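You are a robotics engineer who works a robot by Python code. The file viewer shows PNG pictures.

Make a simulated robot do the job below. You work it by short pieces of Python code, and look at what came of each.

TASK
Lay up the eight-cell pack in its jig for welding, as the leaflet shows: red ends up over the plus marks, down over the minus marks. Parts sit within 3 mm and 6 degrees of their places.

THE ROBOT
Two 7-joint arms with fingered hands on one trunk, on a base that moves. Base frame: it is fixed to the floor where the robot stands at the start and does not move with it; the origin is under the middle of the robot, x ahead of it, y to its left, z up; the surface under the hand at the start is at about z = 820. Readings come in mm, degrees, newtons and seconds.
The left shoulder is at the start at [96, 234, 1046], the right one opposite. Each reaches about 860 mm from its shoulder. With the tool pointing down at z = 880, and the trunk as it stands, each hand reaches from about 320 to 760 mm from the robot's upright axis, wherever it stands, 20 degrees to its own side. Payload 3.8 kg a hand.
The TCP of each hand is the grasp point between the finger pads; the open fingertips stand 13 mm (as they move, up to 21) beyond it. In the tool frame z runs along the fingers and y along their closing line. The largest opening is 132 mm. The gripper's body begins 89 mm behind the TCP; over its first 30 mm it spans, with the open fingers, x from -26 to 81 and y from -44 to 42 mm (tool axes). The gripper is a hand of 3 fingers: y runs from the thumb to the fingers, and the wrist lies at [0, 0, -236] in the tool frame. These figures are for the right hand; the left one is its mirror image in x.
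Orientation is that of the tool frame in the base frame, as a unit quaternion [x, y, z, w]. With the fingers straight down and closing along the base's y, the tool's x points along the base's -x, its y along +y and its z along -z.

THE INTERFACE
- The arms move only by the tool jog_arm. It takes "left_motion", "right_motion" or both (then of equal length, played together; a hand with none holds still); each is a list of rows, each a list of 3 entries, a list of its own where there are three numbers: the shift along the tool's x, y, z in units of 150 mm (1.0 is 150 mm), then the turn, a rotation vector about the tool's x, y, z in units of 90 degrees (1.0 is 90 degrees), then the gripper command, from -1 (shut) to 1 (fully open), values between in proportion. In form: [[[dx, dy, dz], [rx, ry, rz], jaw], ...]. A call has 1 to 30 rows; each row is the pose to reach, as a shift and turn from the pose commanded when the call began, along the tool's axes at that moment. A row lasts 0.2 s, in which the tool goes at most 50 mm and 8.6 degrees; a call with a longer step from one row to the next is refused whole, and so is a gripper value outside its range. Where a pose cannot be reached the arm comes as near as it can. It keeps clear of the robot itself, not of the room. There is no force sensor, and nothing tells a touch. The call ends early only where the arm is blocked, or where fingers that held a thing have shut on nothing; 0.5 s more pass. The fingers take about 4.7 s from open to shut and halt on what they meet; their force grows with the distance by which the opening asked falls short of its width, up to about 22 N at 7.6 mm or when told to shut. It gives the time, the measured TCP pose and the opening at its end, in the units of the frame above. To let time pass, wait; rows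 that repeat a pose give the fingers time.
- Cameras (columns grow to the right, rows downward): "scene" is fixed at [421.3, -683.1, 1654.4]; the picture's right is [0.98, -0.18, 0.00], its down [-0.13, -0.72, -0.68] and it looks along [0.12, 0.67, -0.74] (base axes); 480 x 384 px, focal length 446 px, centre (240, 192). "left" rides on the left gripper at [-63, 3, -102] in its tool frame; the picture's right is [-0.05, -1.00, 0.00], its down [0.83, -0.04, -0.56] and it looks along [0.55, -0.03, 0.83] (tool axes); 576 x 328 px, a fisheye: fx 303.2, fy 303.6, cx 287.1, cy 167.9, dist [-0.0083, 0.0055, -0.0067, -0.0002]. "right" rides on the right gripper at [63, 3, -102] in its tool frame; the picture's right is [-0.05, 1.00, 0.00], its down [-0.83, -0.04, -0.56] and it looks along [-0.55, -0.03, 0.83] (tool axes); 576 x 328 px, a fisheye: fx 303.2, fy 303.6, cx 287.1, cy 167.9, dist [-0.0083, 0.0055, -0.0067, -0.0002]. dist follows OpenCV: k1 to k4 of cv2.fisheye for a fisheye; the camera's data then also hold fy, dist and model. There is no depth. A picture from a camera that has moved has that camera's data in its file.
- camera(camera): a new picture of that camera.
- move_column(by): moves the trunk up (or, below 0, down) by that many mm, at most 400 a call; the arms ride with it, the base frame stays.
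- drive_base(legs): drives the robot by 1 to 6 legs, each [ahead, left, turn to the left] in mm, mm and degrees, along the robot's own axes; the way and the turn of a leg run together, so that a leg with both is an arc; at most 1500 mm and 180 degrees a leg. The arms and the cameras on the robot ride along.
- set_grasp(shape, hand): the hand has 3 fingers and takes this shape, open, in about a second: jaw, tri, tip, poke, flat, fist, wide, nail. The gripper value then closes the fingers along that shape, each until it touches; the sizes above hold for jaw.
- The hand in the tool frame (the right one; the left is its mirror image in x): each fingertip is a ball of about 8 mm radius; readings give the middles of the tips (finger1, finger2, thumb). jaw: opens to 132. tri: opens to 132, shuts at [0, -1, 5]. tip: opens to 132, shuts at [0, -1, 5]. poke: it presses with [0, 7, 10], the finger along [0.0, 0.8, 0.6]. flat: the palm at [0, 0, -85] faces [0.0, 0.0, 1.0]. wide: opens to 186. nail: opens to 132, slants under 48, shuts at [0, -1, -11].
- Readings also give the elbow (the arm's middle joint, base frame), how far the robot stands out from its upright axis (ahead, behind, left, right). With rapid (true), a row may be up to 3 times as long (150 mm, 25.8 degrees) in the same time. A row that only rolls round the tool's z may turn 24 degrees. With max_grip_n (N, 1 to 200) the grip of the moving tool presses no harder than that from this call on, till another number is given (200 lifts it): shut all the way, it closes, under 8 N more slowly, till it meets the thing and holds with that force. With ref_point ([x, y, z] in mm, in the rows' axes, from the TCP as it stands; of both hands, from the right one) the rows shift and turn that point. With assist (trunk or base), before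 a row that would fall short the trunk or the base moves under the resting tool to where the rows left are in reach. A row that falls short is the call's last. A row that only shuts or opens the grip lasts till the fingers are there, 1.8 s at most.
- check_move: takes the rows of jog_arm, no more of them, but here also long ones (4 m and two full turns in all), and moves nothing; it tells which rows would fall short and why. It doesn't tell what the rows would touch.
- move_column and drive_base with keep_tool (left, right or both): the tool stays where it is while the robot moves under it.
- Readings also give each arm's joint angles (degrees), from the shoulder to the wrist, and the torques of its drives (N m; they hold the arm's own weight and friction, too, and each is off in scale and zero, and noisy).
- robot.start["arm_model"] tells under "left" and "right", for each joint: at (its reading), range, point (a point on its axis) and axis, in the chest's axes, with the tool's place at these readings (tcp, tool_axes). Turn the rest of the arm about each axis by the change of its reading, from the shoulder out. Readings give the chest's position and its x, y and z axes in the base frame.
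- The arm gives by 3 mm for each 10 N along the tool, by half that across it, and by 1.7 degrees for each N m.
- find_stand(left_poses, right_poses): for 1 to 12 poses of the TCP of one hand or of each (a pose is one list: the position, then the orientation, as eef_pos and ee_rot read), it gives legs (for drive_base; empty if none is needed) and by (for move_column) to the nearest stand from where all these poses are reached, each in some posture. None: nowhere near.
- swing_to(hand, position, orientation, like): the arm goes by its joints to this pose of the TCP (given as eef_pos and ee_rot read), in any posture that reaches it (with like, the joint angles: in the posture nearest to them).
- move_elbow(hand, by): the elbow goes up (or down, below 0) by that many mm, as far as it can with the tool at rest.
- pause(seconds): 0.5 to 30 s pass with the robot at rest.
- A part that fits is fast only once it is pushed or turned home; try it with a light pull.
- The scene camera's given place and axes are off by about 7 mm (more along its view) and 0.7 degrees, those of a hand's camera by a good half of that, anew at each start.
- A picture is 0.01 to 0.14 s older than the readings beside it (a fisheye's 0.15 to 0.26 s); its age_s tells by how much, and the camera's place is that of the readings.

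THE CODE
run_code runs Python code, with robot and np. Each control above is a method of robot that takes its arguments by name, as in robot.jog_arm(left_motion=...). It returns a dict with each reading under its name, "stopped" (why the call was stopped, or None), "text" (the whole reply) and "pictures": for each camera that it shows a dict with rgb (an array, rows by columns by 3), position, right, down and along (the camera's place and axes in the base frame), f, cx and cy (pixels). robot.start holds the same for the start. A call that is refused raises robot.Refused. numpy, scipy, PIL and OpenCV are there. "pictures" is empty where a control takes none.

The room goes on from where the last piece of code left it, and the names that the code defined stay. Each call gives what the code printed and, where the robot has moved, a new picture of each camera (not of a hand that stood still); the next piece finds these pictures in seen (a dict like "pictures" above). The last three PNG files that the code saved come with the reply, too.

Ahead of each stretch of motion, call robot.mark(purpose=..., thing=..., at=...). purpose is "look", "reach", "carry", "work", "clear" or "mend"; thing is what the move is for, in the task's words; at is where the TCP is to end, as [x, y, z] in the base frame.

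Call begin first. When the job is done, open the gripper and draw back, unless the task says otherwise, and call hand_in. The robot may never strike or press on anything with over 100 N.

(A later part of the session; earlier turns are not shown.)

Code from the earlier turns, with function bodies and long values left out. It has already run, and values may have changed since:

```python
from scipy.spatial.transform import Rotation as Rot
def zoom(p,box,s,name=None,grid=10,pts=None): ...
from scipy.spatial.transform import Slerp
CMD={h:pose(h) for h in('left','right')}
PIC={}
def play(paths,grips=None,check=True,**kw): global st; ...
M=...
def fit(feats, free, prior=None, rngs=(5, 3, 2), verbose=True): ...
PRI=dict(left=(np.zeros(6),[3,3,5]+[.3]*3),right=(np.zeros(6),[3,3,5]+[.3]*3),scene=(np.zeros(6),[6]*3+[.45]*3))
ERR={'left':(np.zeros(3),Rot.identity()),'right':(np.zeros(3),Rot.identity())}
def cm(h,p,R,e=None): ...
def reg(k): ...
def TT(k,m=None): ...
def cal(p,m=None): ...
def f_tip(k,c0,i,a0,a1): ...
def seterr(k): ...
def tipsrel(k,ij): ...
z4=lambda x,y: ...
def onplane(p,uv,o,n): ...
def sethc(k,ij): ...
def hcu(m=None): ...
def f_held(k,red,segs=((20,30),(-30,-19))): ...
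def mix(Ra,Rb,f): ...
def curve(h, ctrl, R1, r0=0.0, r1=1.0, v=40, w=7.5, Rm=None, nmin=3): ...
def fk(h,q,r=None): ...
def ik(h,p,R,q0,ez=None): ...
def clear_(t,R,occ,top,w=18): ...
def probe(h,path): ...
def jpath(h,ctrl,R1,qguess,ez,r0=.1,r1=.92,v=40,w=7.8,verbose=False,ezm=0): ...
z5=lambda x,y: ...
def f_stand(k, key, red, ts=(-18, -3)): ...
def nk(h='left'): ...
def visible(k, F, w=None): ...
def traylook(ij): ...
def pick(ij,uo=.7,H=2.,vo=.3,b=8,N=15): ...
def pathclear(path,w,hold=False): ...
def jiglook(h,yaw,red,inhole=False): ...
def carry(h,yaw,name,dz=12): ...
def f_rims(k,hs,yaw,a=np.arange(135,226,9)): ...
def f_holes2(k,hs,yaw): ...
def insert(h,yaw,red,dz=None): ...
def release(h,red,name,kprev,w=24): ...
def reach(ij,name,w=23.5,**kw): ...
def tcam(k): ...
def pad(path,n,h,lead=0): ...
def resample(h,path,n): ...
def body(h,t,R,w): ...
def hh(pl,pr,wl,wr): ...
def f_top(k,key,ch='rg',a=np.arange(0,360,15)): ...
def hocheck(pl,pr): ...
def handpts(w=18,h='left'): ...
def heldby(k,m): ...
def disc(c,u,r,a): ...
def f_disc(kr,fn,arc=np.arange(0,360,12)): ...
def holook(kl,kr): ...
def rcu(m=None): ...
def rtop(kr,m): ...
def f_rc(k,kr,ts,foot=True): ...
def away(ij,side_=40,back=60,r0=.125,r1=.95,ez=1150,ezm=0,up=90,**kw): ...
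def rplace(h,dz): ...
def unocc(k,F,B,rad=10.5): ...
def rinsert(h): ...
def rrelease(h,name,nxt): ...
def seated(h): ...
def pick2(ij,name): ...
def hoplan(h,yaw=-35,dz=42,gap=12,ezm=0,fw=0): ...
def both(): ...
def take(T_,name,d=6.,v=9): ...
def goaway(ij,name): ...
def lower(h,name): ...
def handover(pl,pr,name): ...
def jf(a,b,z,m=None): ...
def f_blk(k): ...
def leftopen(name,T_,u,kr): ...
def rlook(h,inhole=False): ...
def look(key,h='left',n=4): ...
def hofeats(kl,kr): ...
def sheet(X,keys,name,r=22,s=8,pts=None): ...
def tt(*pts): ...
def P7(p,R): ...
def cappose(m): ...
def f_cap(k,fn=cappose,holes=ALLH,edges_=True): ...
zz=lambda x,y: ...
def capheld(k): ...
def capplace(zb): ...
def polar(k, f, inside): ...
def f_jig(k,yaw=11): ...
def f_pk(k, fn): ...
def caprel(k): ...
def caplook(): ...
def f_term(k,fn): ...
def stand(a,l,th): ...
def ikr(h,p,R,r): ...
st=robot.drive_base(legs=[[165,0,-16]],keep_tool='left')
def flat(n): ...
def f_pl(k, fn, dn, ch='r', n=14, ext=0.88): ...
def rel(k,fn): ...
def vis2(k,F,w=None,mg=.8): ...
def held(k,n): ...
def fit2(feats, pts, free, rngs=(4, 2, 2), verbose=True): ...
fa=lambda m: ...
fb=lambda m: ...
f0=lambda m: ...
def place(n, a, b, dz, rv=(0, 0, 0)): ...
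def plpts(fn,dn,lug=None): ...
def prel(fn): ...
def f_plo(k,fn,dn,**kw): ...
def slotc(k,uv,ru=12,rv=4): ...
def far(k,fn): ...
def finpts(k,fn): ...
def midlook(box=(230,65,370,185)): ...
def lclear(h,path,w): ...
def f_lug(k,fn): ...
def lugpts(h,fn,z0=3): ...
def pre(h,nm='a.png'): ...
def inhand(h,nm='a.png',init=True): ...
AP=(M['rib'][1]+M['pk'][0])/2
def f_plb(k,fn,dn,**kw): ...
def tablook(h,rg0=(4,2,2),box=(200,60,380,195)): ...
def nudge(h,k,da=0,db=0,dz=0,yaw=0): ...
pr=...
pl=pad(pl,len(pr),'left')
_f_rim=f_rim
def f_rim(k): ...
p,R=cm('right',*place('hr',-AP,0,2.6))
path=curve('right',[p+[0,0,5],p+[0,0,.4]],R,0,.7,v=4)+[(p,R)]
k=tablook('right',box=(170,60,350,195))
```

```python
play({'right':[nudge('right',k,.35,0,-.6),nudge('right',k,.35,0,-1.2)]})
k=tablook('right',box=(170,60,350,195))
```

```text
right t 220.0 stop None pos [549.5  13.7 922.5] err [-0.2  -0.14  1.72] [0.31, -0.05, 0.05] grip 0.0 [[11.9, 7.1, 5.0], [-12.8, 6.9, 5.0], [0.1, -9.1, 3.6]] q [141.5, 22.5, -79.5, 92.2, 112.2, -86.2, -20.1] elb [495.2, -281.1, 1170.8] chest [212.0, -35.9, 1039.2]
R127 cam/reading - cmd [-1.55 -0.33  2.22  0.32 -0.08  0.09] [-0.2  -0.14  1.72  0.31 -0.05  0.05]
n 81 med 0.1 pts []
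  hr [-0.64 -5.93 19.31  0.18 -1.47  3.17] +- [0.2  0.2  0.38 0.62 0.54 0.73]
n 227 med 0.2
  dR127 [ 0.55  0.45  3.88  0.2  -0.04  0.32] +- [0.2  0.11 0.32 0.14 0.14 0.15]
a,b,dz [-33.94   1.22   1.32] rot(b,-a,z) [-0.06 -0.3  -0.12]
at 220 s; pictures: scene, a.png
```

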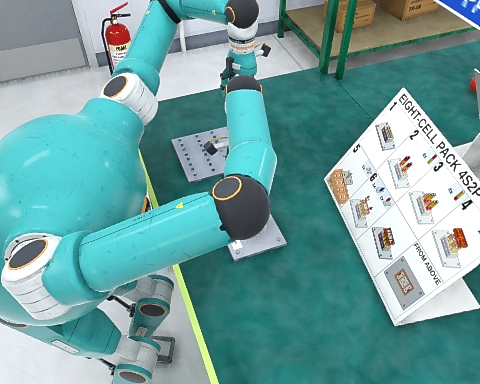

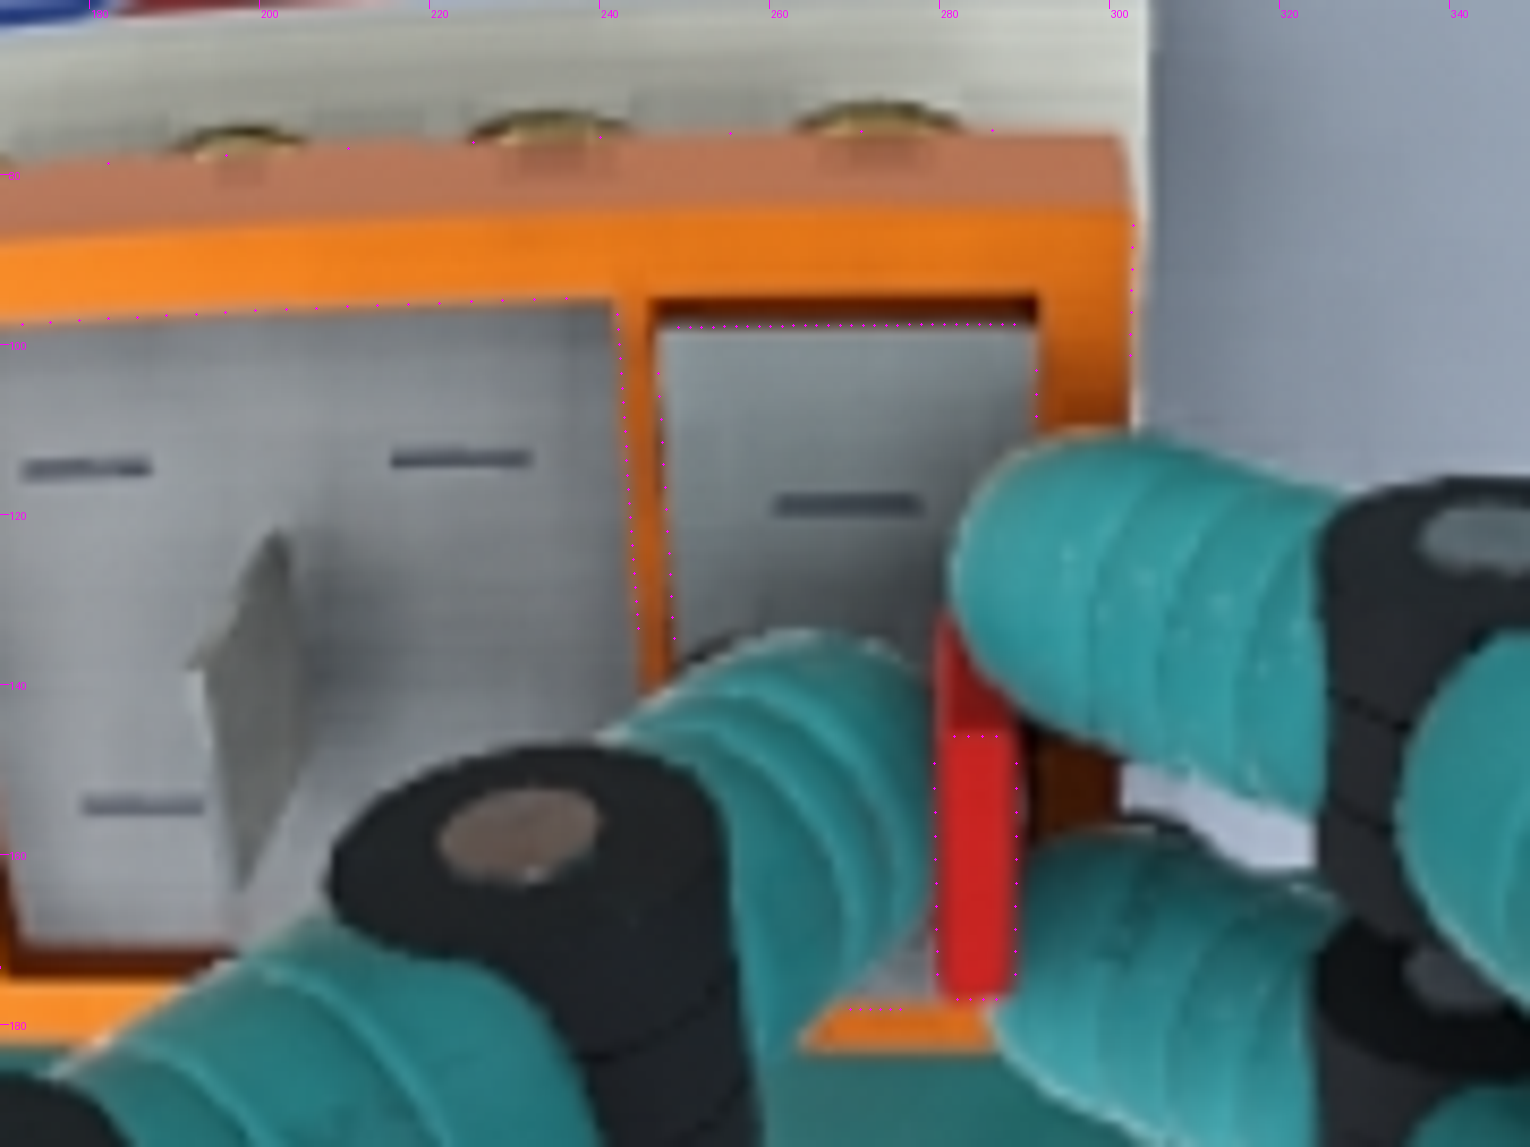

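```python
play({'right':[nudge('right',k,.1,-.6,.1),nudge('right',k,.12,-.8,0)]})
k=tablook('right',box=(170,60,350,195))
```

```text
right t 220.5 stop None pos [548.1  13.8 922.2] err [-0.83  0.23  1.42] [0.31, -0.05, 0.05] grip 0.8 [[11.9, 7.1, 5.0], [-12.8, 6.9, 5.0], [0.1, -9.1, 3.6]] q [141.5, 22.5, -79.5, 92.4, 112.2, -86.1, -19.9] elb [495.2, -281.1, 1170.8] chest [212.0, -35.9, 1039.2]
R128 cam/reading - cmd [-3.02  0.11  2.31  0.32 -0.07  0.16] [-0.83  0.23  1.42  0.31 -0.05  0.05]
n 84 med 0.12 pts []
  hr [-1.05 -6.12 18.96  2.97 -1.74  0.62] +- [0.2  0.22 0.38 0.68 0.44 0.77]
n 204 med 0.2
  dR128 [ 1.13 -0.32  3.15  0.23 -0.06  0.39] +- [0.2  0.13 0.32 0.14 0.14 0.15]
a,b,dz [-32.8    1.27   0.93] rot(b,-a,z) [-2.79 -0.67  2.53]
at 221 s; pictures: scene, a.png
```

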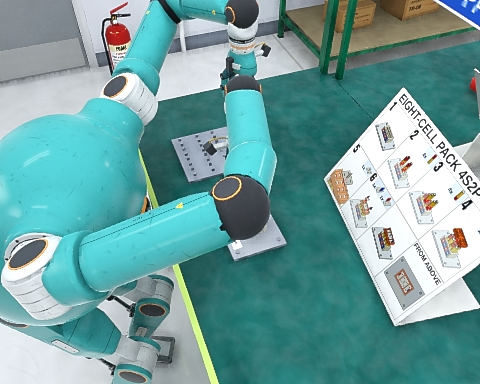

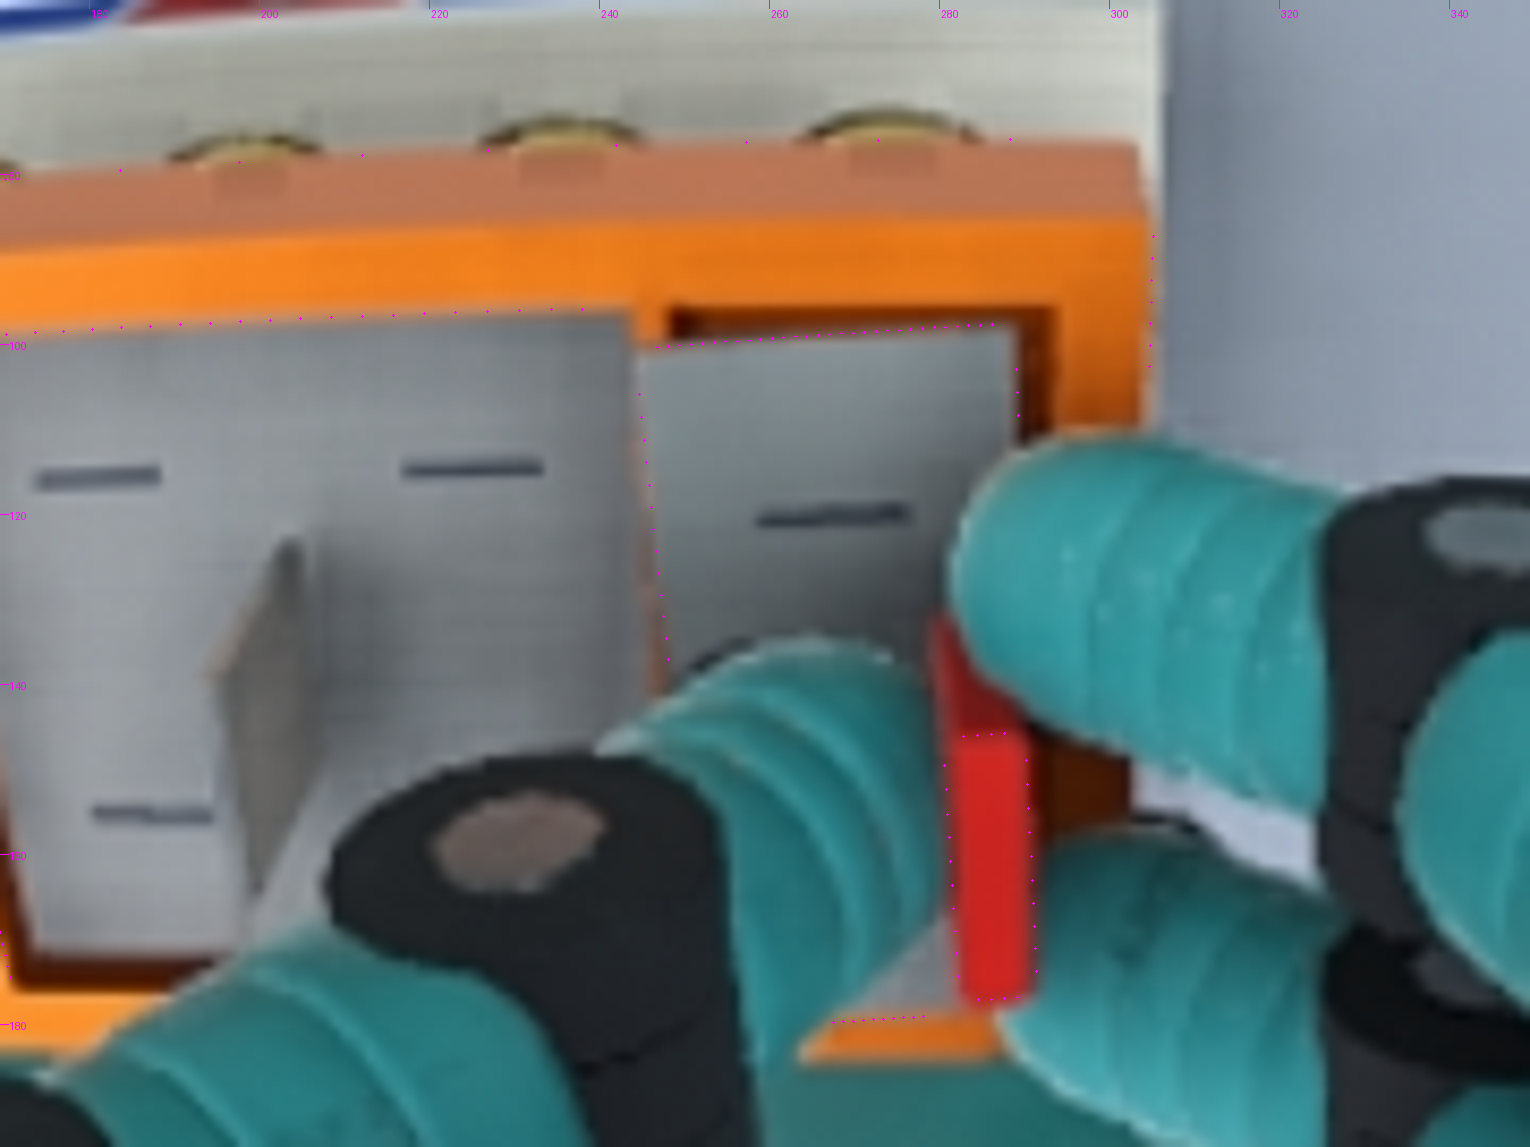

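```python
p,R=cm('right',*place('hr',-AP+.3,.6,2.2,(-3,-3,0)));p0,R0=CMD['right'];print(p-p0)
Rm=Slerp([0,1],Rot.concatenate([R0,R]))
play({'right':[(p0+(p-p0)*.3+[0,0,1.2],Rm(.3)),(p+[0,0,.5],R),(p+[0,0,.1],R),(p,R)]})
k=tablook('right',box=(170,60,350,195))
```

```text
[-1.33  0.52  1.2 ]
right t 221.5 stop None pos [547.3  13.4 923.6] err [-0.31 -0.69  1.62] [0.13, 0.26, 0.22] grip 0.0 [[11.9, 7.1, 5.0], [-12.8, 6.9, 5.0], [0.1, -9.1, 3.6]] q [142.4, 23.1, -79.8, 94.5, 110.9, -85.0, -16.0] elb [491.1, -279.2, 1174.6] chest [212.1, -35.9, 1039.2]
R129 cam/reading - cmd [-0.84 -0.38  2.31  0.13  0.11  0.26] [-0.31 -0.69  1.62  0.13  0.26  0.22]
n 81 med 0.1 pts []
  hr [-1.16 -6.35 18.95  3.45 -1.63  0.98] +- [0.21 0.27 0.39 0.81 0.48 0.83]
n 202 med 0.2
  dR129 [ 0.48 -1.58  3.15  0.09  0.15  0.49] +- [0.22 0.13 0.32 0.14 0.14 0.15]
a,b,dz [-32.08  -0.23   2.23] rot(b,-a,z) [-3.57 -2.67 -0.26]
at 222 s; pictures: scene, a.png
```

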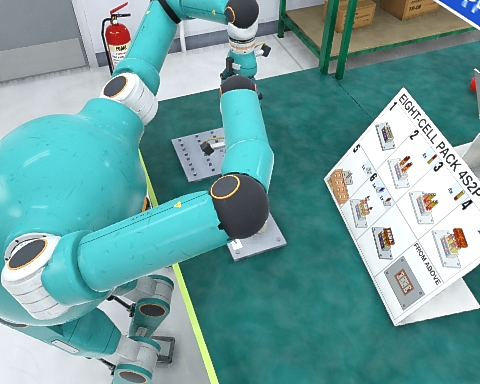

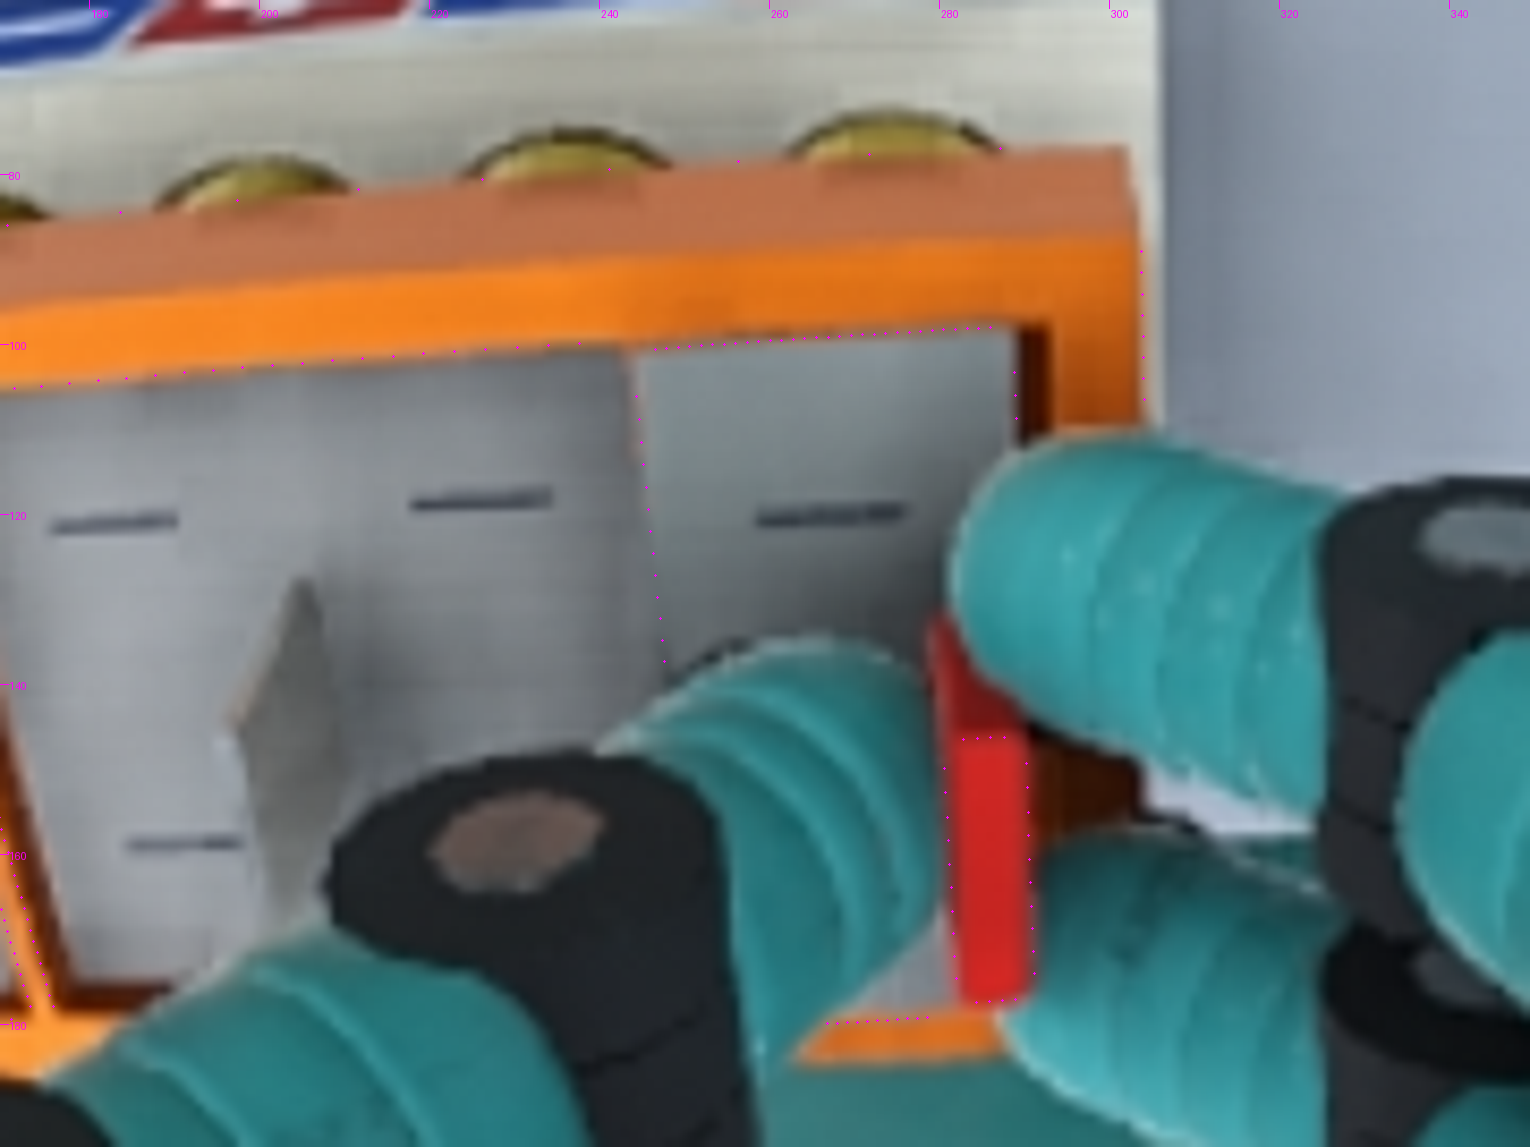

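```python
play({'right':[nudge('right',k,-.8,.2,0,.1),nudge('right',k,-1.3,.2,-.2,.15)]})
k=tablook('right',box=(170,60,350,195))
```

```text
right t 222.0 stop None pos [547.8  15.  923.8] err [ 0.26 -0.4   2.02] [0.13, 0.26, 0.18] grip 0.0 [[11.9, 7.1, 5.0], [-11.4, 8.0, 5.3], [0.1, -9.1, 3.6]] q [142.3, 22.8, -79.8, 94.3, 110.9, -84.9, -16.1] elb [493.1, -278.6, 1173.3] chest [212.0, -35.9, 1039.2]
R130 cam/reading - cmd [-0.72  0.24  1.24  0.17  0.18  0.26] [ 0.26 -0.4   2.02  0.13  0.26  0.18]
n 84 med 0.11 pts []
  hr [-1.06 -6.25 19.2   2.69 -1.26  1.19] +- [0.21 0.21 0.39 0.64 0.52 0.74]
n 197 med 0.21
  dR130 [ 0.56 -1.95  3.44  0.11  0.16  0.45] +- [0.22 0.14 0.33 0.14 0.14 0.15]
a,b,dz [-33.1   -0.12   2.06] rot(b,-a,z) [-2.8  -2.29 -0.36]
at 222 s; pictures: scene, a.png
```

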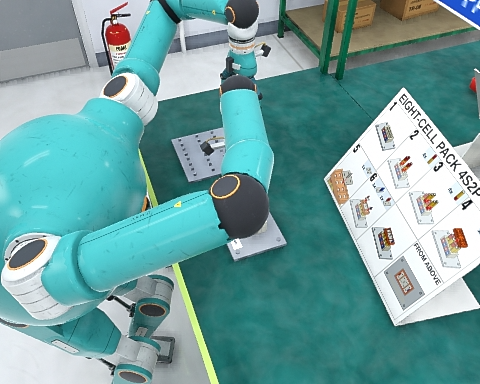

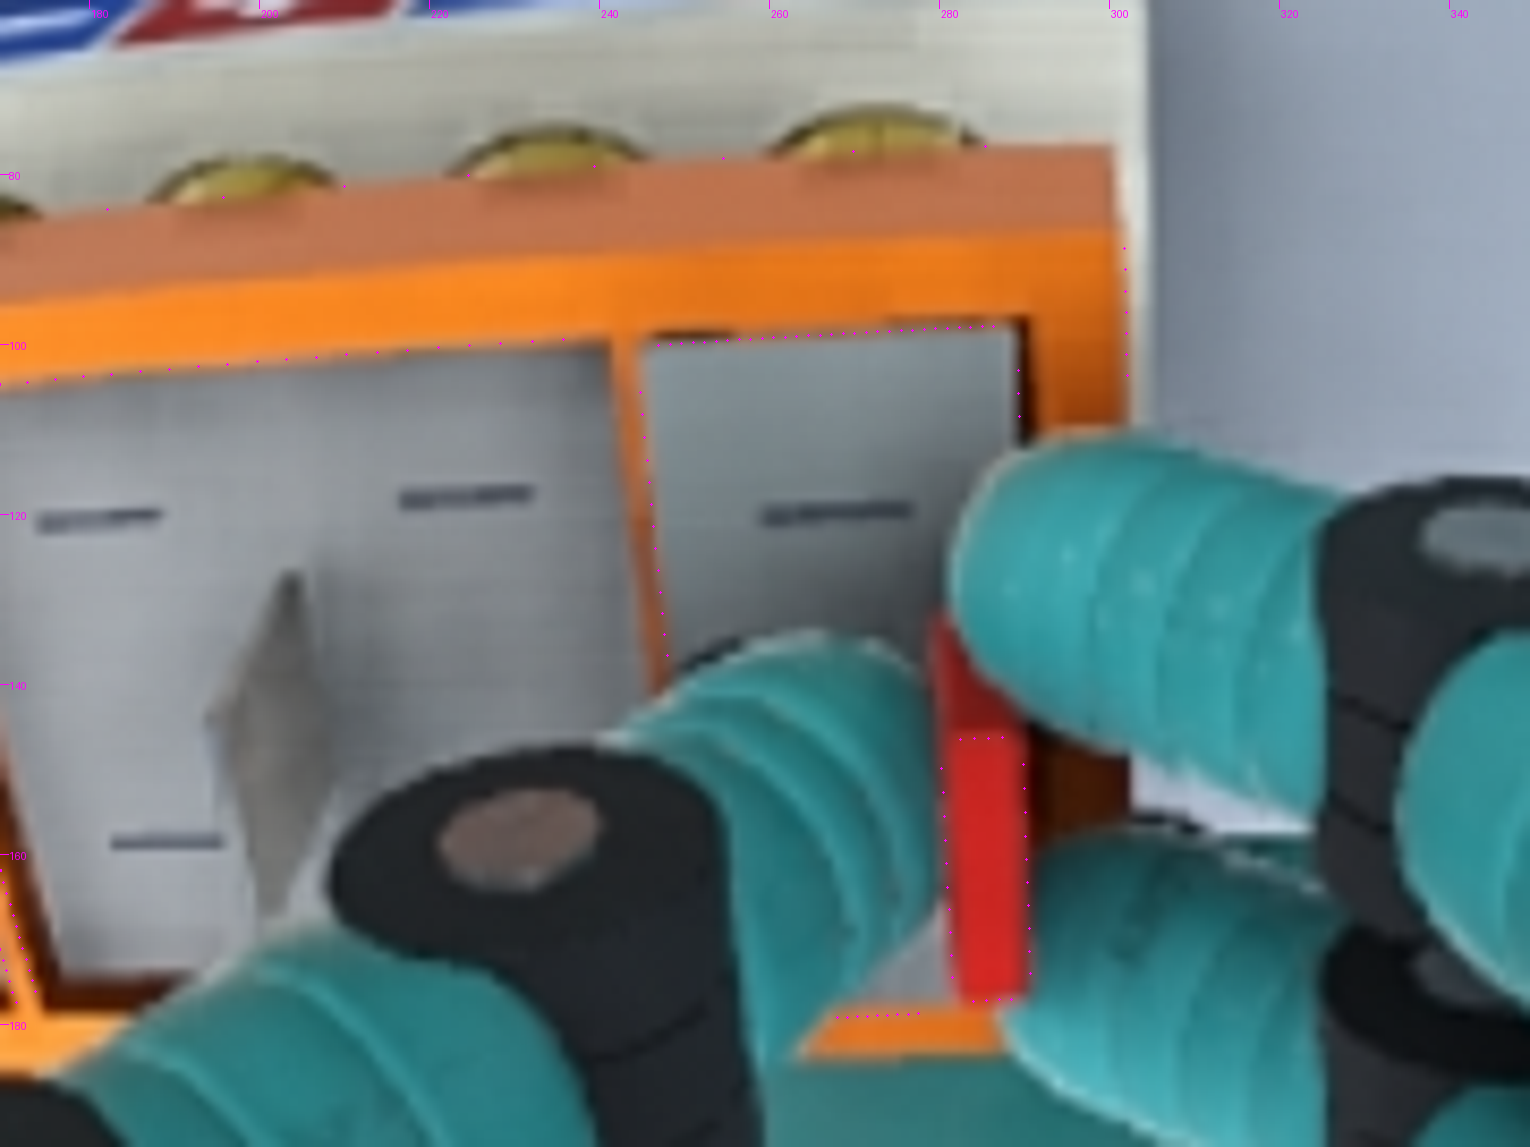

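```python
play({'right':[nudge('right',k,-.7,0,-.1,.1),nudge('right',k,-.8,0,-.6,.15)]})
k=tablook('right',box=(170,60,350,195))
```

```text
right t 222.7 stop None pos [546.4  16.5 922.1] err [-0.97  0.33  0.92] [0.13, 0.26, 0.03] grip 0.0 [[11.9, 7.1, 5.0], [-11.4, 8.0, 5.3], [0.1, -9.1, 3.6]] q [142.3, 22.6, -79.8, 94.2, 110.8, -84.8, -15.9] elb [493.3, -276.7, 1174.7] chest [212.0, -36.0, 1039.2]
R131 cam/reading - cmd [-1.46  0.65  0.9   0.07  0.2  -0.02] [-0.97  0.33  0.92  0.13  0.26  0.03]
n 86 med 0.11 pts []
  hr [-1.27 -6.61 19.19  4.06 -1.22 -0.12] +- [0.21 0.21 0.38 0.65 0.47 0.75]
n 195 med 0.2
  dR131 [ 0.46 -1.09  2.69  0.08  0.16  0.09] +- [0.23 0.13 0.33 0.14 0.14 0.16]
a,b,dz [-34.38   0.11   0.72] rot(b,-a,z) [-4.21 -2.24  0.73]
at 223 s; pictures: scene, a.png
```

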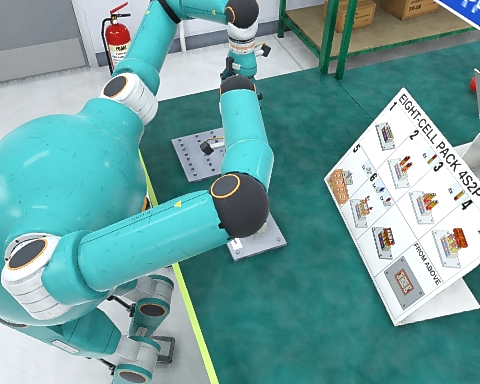

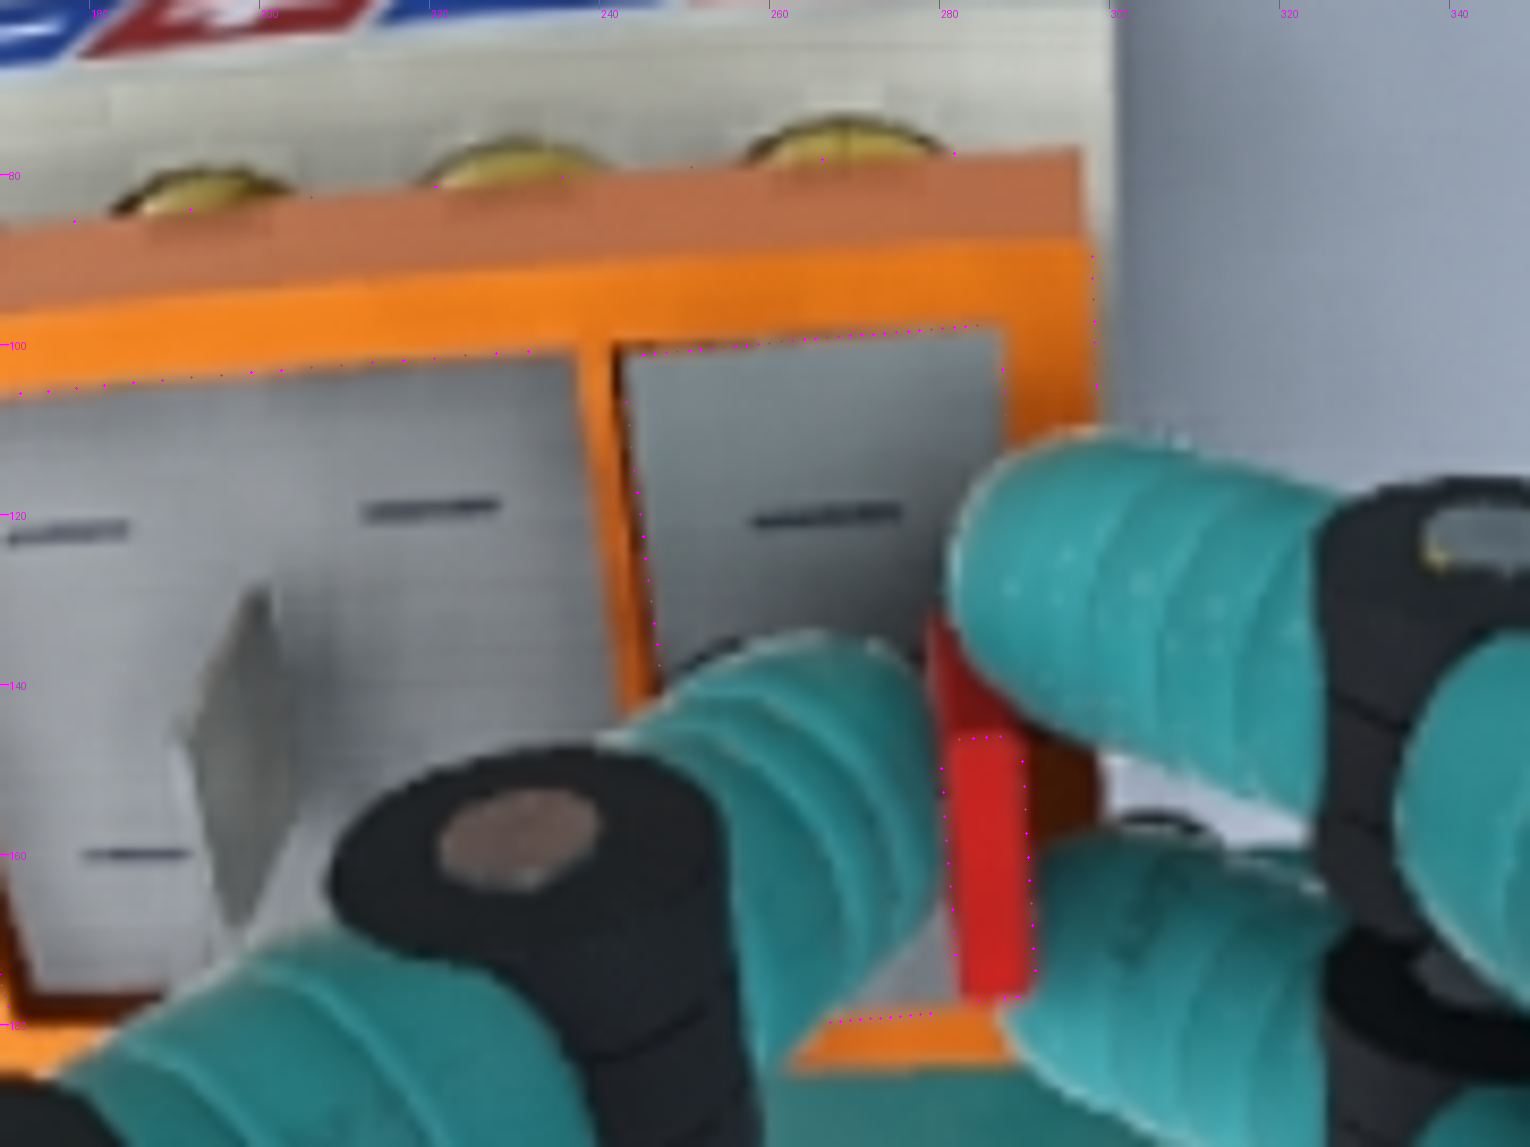

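```python
play({'right':[nudge('right',k,.35,-.15,0,-.4),nudge('right',k,.4,-.2,-.7,-.45),nudge('right',k,.4,-.2,-1.6,-.45)]})
k=tablook('right',box=(170,60,350,195))
```

```text
right t 223.4 stop None pos [546.5  16.3 921.9] err [-0.8   0.53  2.32] [0.15, 0.15, 0.03] grip 0.0 [[11.9, 7.1, 5.0], [-11.4, 8.0, 5.3], [0.1, -9.1, 3.6]] q [142.3, 22.6, -79.9, 94.2, 110.8, -84.8, -15.4] elb [492.7, -279.9, 1173.1] chest [212.0, -36.0, 1039.2]
R132 cam/reading - cmd [-2.06  0.06  3.29  0.13  0.22  0.07] [-0.8   0.53  2.32  0.15  0.15  0.03]
n 85 med 0.2 pts []
  hr [-1.3  -6.94 19.26  5.04 -1.01  0.18] +- [0.22 0.21 0.41 0.66 0.56 0.8 ]
n 223 med 0.2
  dR132 [ 0.55 -0.42  3.29  0.08  0.13  0.17] +- [0.2  0.1  0.32 0.14 0.14 0.14]
a,b,dz [-34.31   0.18  -0.35] rot(b,-a,z) [-5.2  -2.05  0.05]
at 223 s; pictures: scene, a.png
```

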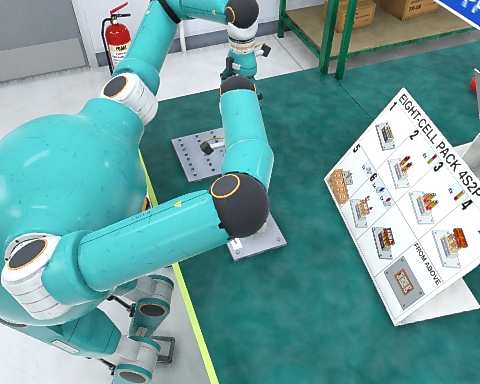

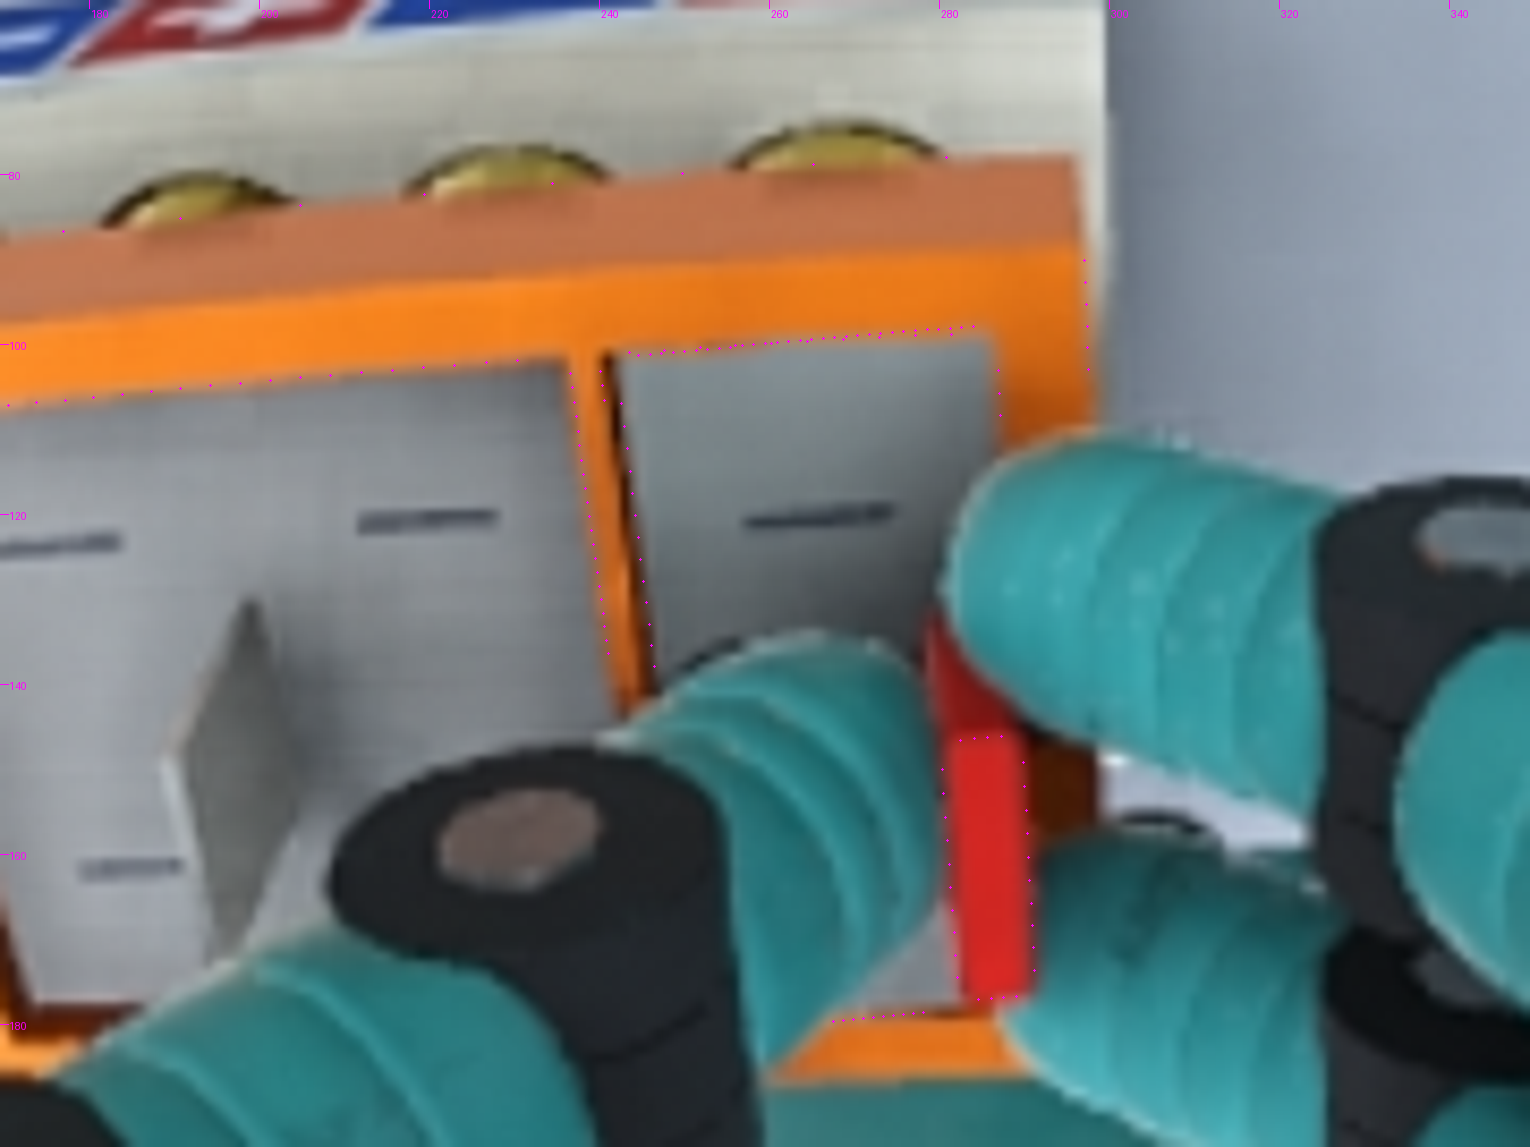

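```python
o=prel(held(k,'hr'));g=np.array([-AP-.15,0,-3.3,-1.,0,0])
path=[cm('right',*place('hr',*x[:3],x[3:])) for x in[o+(g-o)*np.r_[a,a,z,r,r,r] for a,z,r in[(.3,.35,.1),(.7,.65,.5),(1,.9,.9),(1,1,1)]]]
play({'right':path})
k=tablook('right',box=(170,60,350,195));print(st['right_joint torques'])
```

```text
a,b,dz [-34.31   0.18  -0.35] rot(b,-a,z) [-5.2  -2.05  0.05]
right t 224.7 stop None pos [547.9  14.5 919.5] err [-0.27  0.43  2.36] [0.28, 0.14, 0.02] grip 0.0 [[11.9, 7.1, 5.0], [-12.2, 6.3, 4.6], [0.1, -9.1, 3.6]] q [139.4, 24.8, -78.5, 95.0, 111.6, -83.1, -17.0] elb [495.6, -297.7, 1161.0] chest [210.6, -34.8, 1040.7]
R133 cam/reading - cmd [-1.84 -0.45  3.04  0.14  0.01  0.07] [-0.27  0.43  2.36  0.28  0.14  0.02]
n 84 med 0.13 pts []
  hr [-1.88 -6.51 19.6   3.6  -0.51 -0.33] +- [0.21 0.22 0.39 0.67 0.53 0.79]
n 233 med 0.2
  dR133 [ 0.39 -0.72  3.54  0.11 -0.   -0.07] +- [0.17 0.08 0.29 0.14 0.14 0.14]
a,b,dz [-34.08   0.39  -3.36] rot(b,-a,z) [0.45 0.34 0.28]
[10.43, 7.36, 4.16, -1.79, 0.19, -0.07, 0.08]
at 225 s; pictures: scene, right, a.png
```

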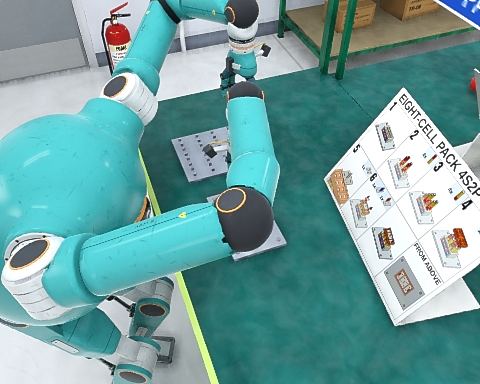

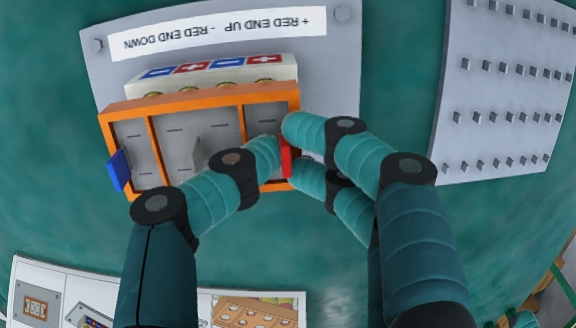

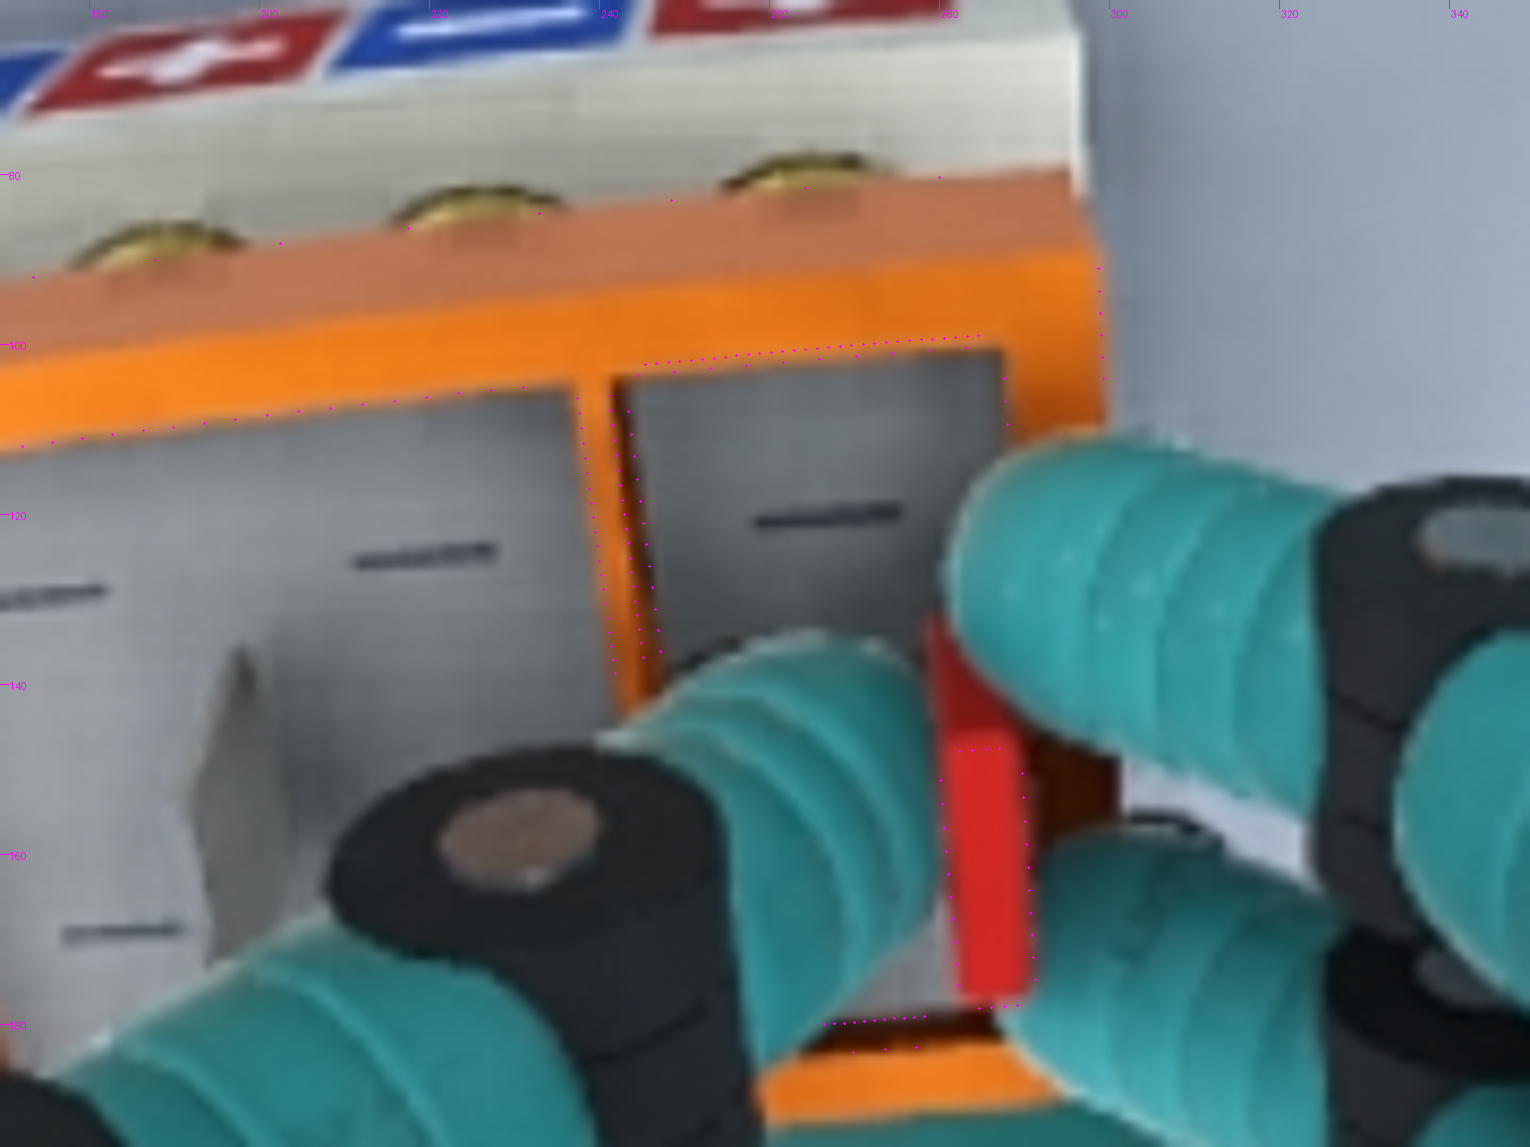

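```python
p,R=CMD['right'];p=p-[0,0,1.1]
play({'right':[(p,R)]})
robot.mark(purpose='clear',thing='red end tab',at=list(map(float,p+[0,0,55])))
play({'right':[(p,R),(p+[0,0,.5],R)]},{'right':10})
play({'right':[(p+[0,0,d],R) for d in(3,9,18,30,42,51,55,56)]},{'right':[11,13,18,30,40,50,50,50]})
k=nk('right');e=ERR['right'];look(k,'right',8);M['d'+k][:3]=[.4,0,1];PRI['d'+k]=(M['d'+k].copy(),[2,2,2,.15,.15,.4]);KR=k
Fc=vis2(k,f_cap(k,cappose,holes=[])+f_rim(k),None,3);fit(Fc,['d'+k],PRI,(5,3,2));seterr(k);zoom(PIC[k],(110,10,340,175),7,'a.png',20)
```

```text
right t 225.1 stop None pos [548.   14.6 919. ] err [-0.17  0.53  2.96] [0.41, 0.03, 0.13] grip 0.7 [[11.9, 7.1, 5.0], [-12.2, 6.3, 4.6], [0.1, -9.1, 3.6]] q [139.3, 24.8, -78.5, 95.0, 111.5, -83.0, -17.0] elb [495.6, -297.7, 1161.0] chest [210.5, -34.9, 1040.7]
right t 226.6 stop None pos [547.4  13.8 916.8] err [-0.77 -0.27  0.26] [0.17, 0.12, 0.13] grip 8.4 [[12.0, 11.2, 4.8], [-11.3, 12.0, 5.5], [-0.2, -13.6, 3.9]] q [139.3, 24.7, -78.6, 95.0, 111.5, -83.1, -17.0] elb [492.7, -291.3, 1159.1] chest [210.6, -34.9, 1040.6]
right t 228.5 stop None pos [548.1  13.8 974.5] err [-0.07 -0.27  2.46] [0.17, 0.13, 0.02] grip 50.2 [[11.6, 32.2, 5.0], [-11.4, 32.9, 5.0], [0.2, -34.0, 4.4]] q [143.0, 25.4, -74.1, 90.6, 115.6, -89.1, -18.9] elb [485.5, -291.2, 1180.0] chest [210.6, -34.9, 1040.6]
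R134 cam/reading - cmd [-0.6   0.67  2.19  0.11 -0.05 -0.05] [-0.07 -0.27  2.46  0.17  0.13  0.02]
n 375 med 0.2
  dR134 [ 1.21 -0.44  2.1   0.05  0.04 -0.05] +- [0.22 0.19 0.28 0.14 0.14 0.12]
at 229 s; pictures: scene, right, a.png
```

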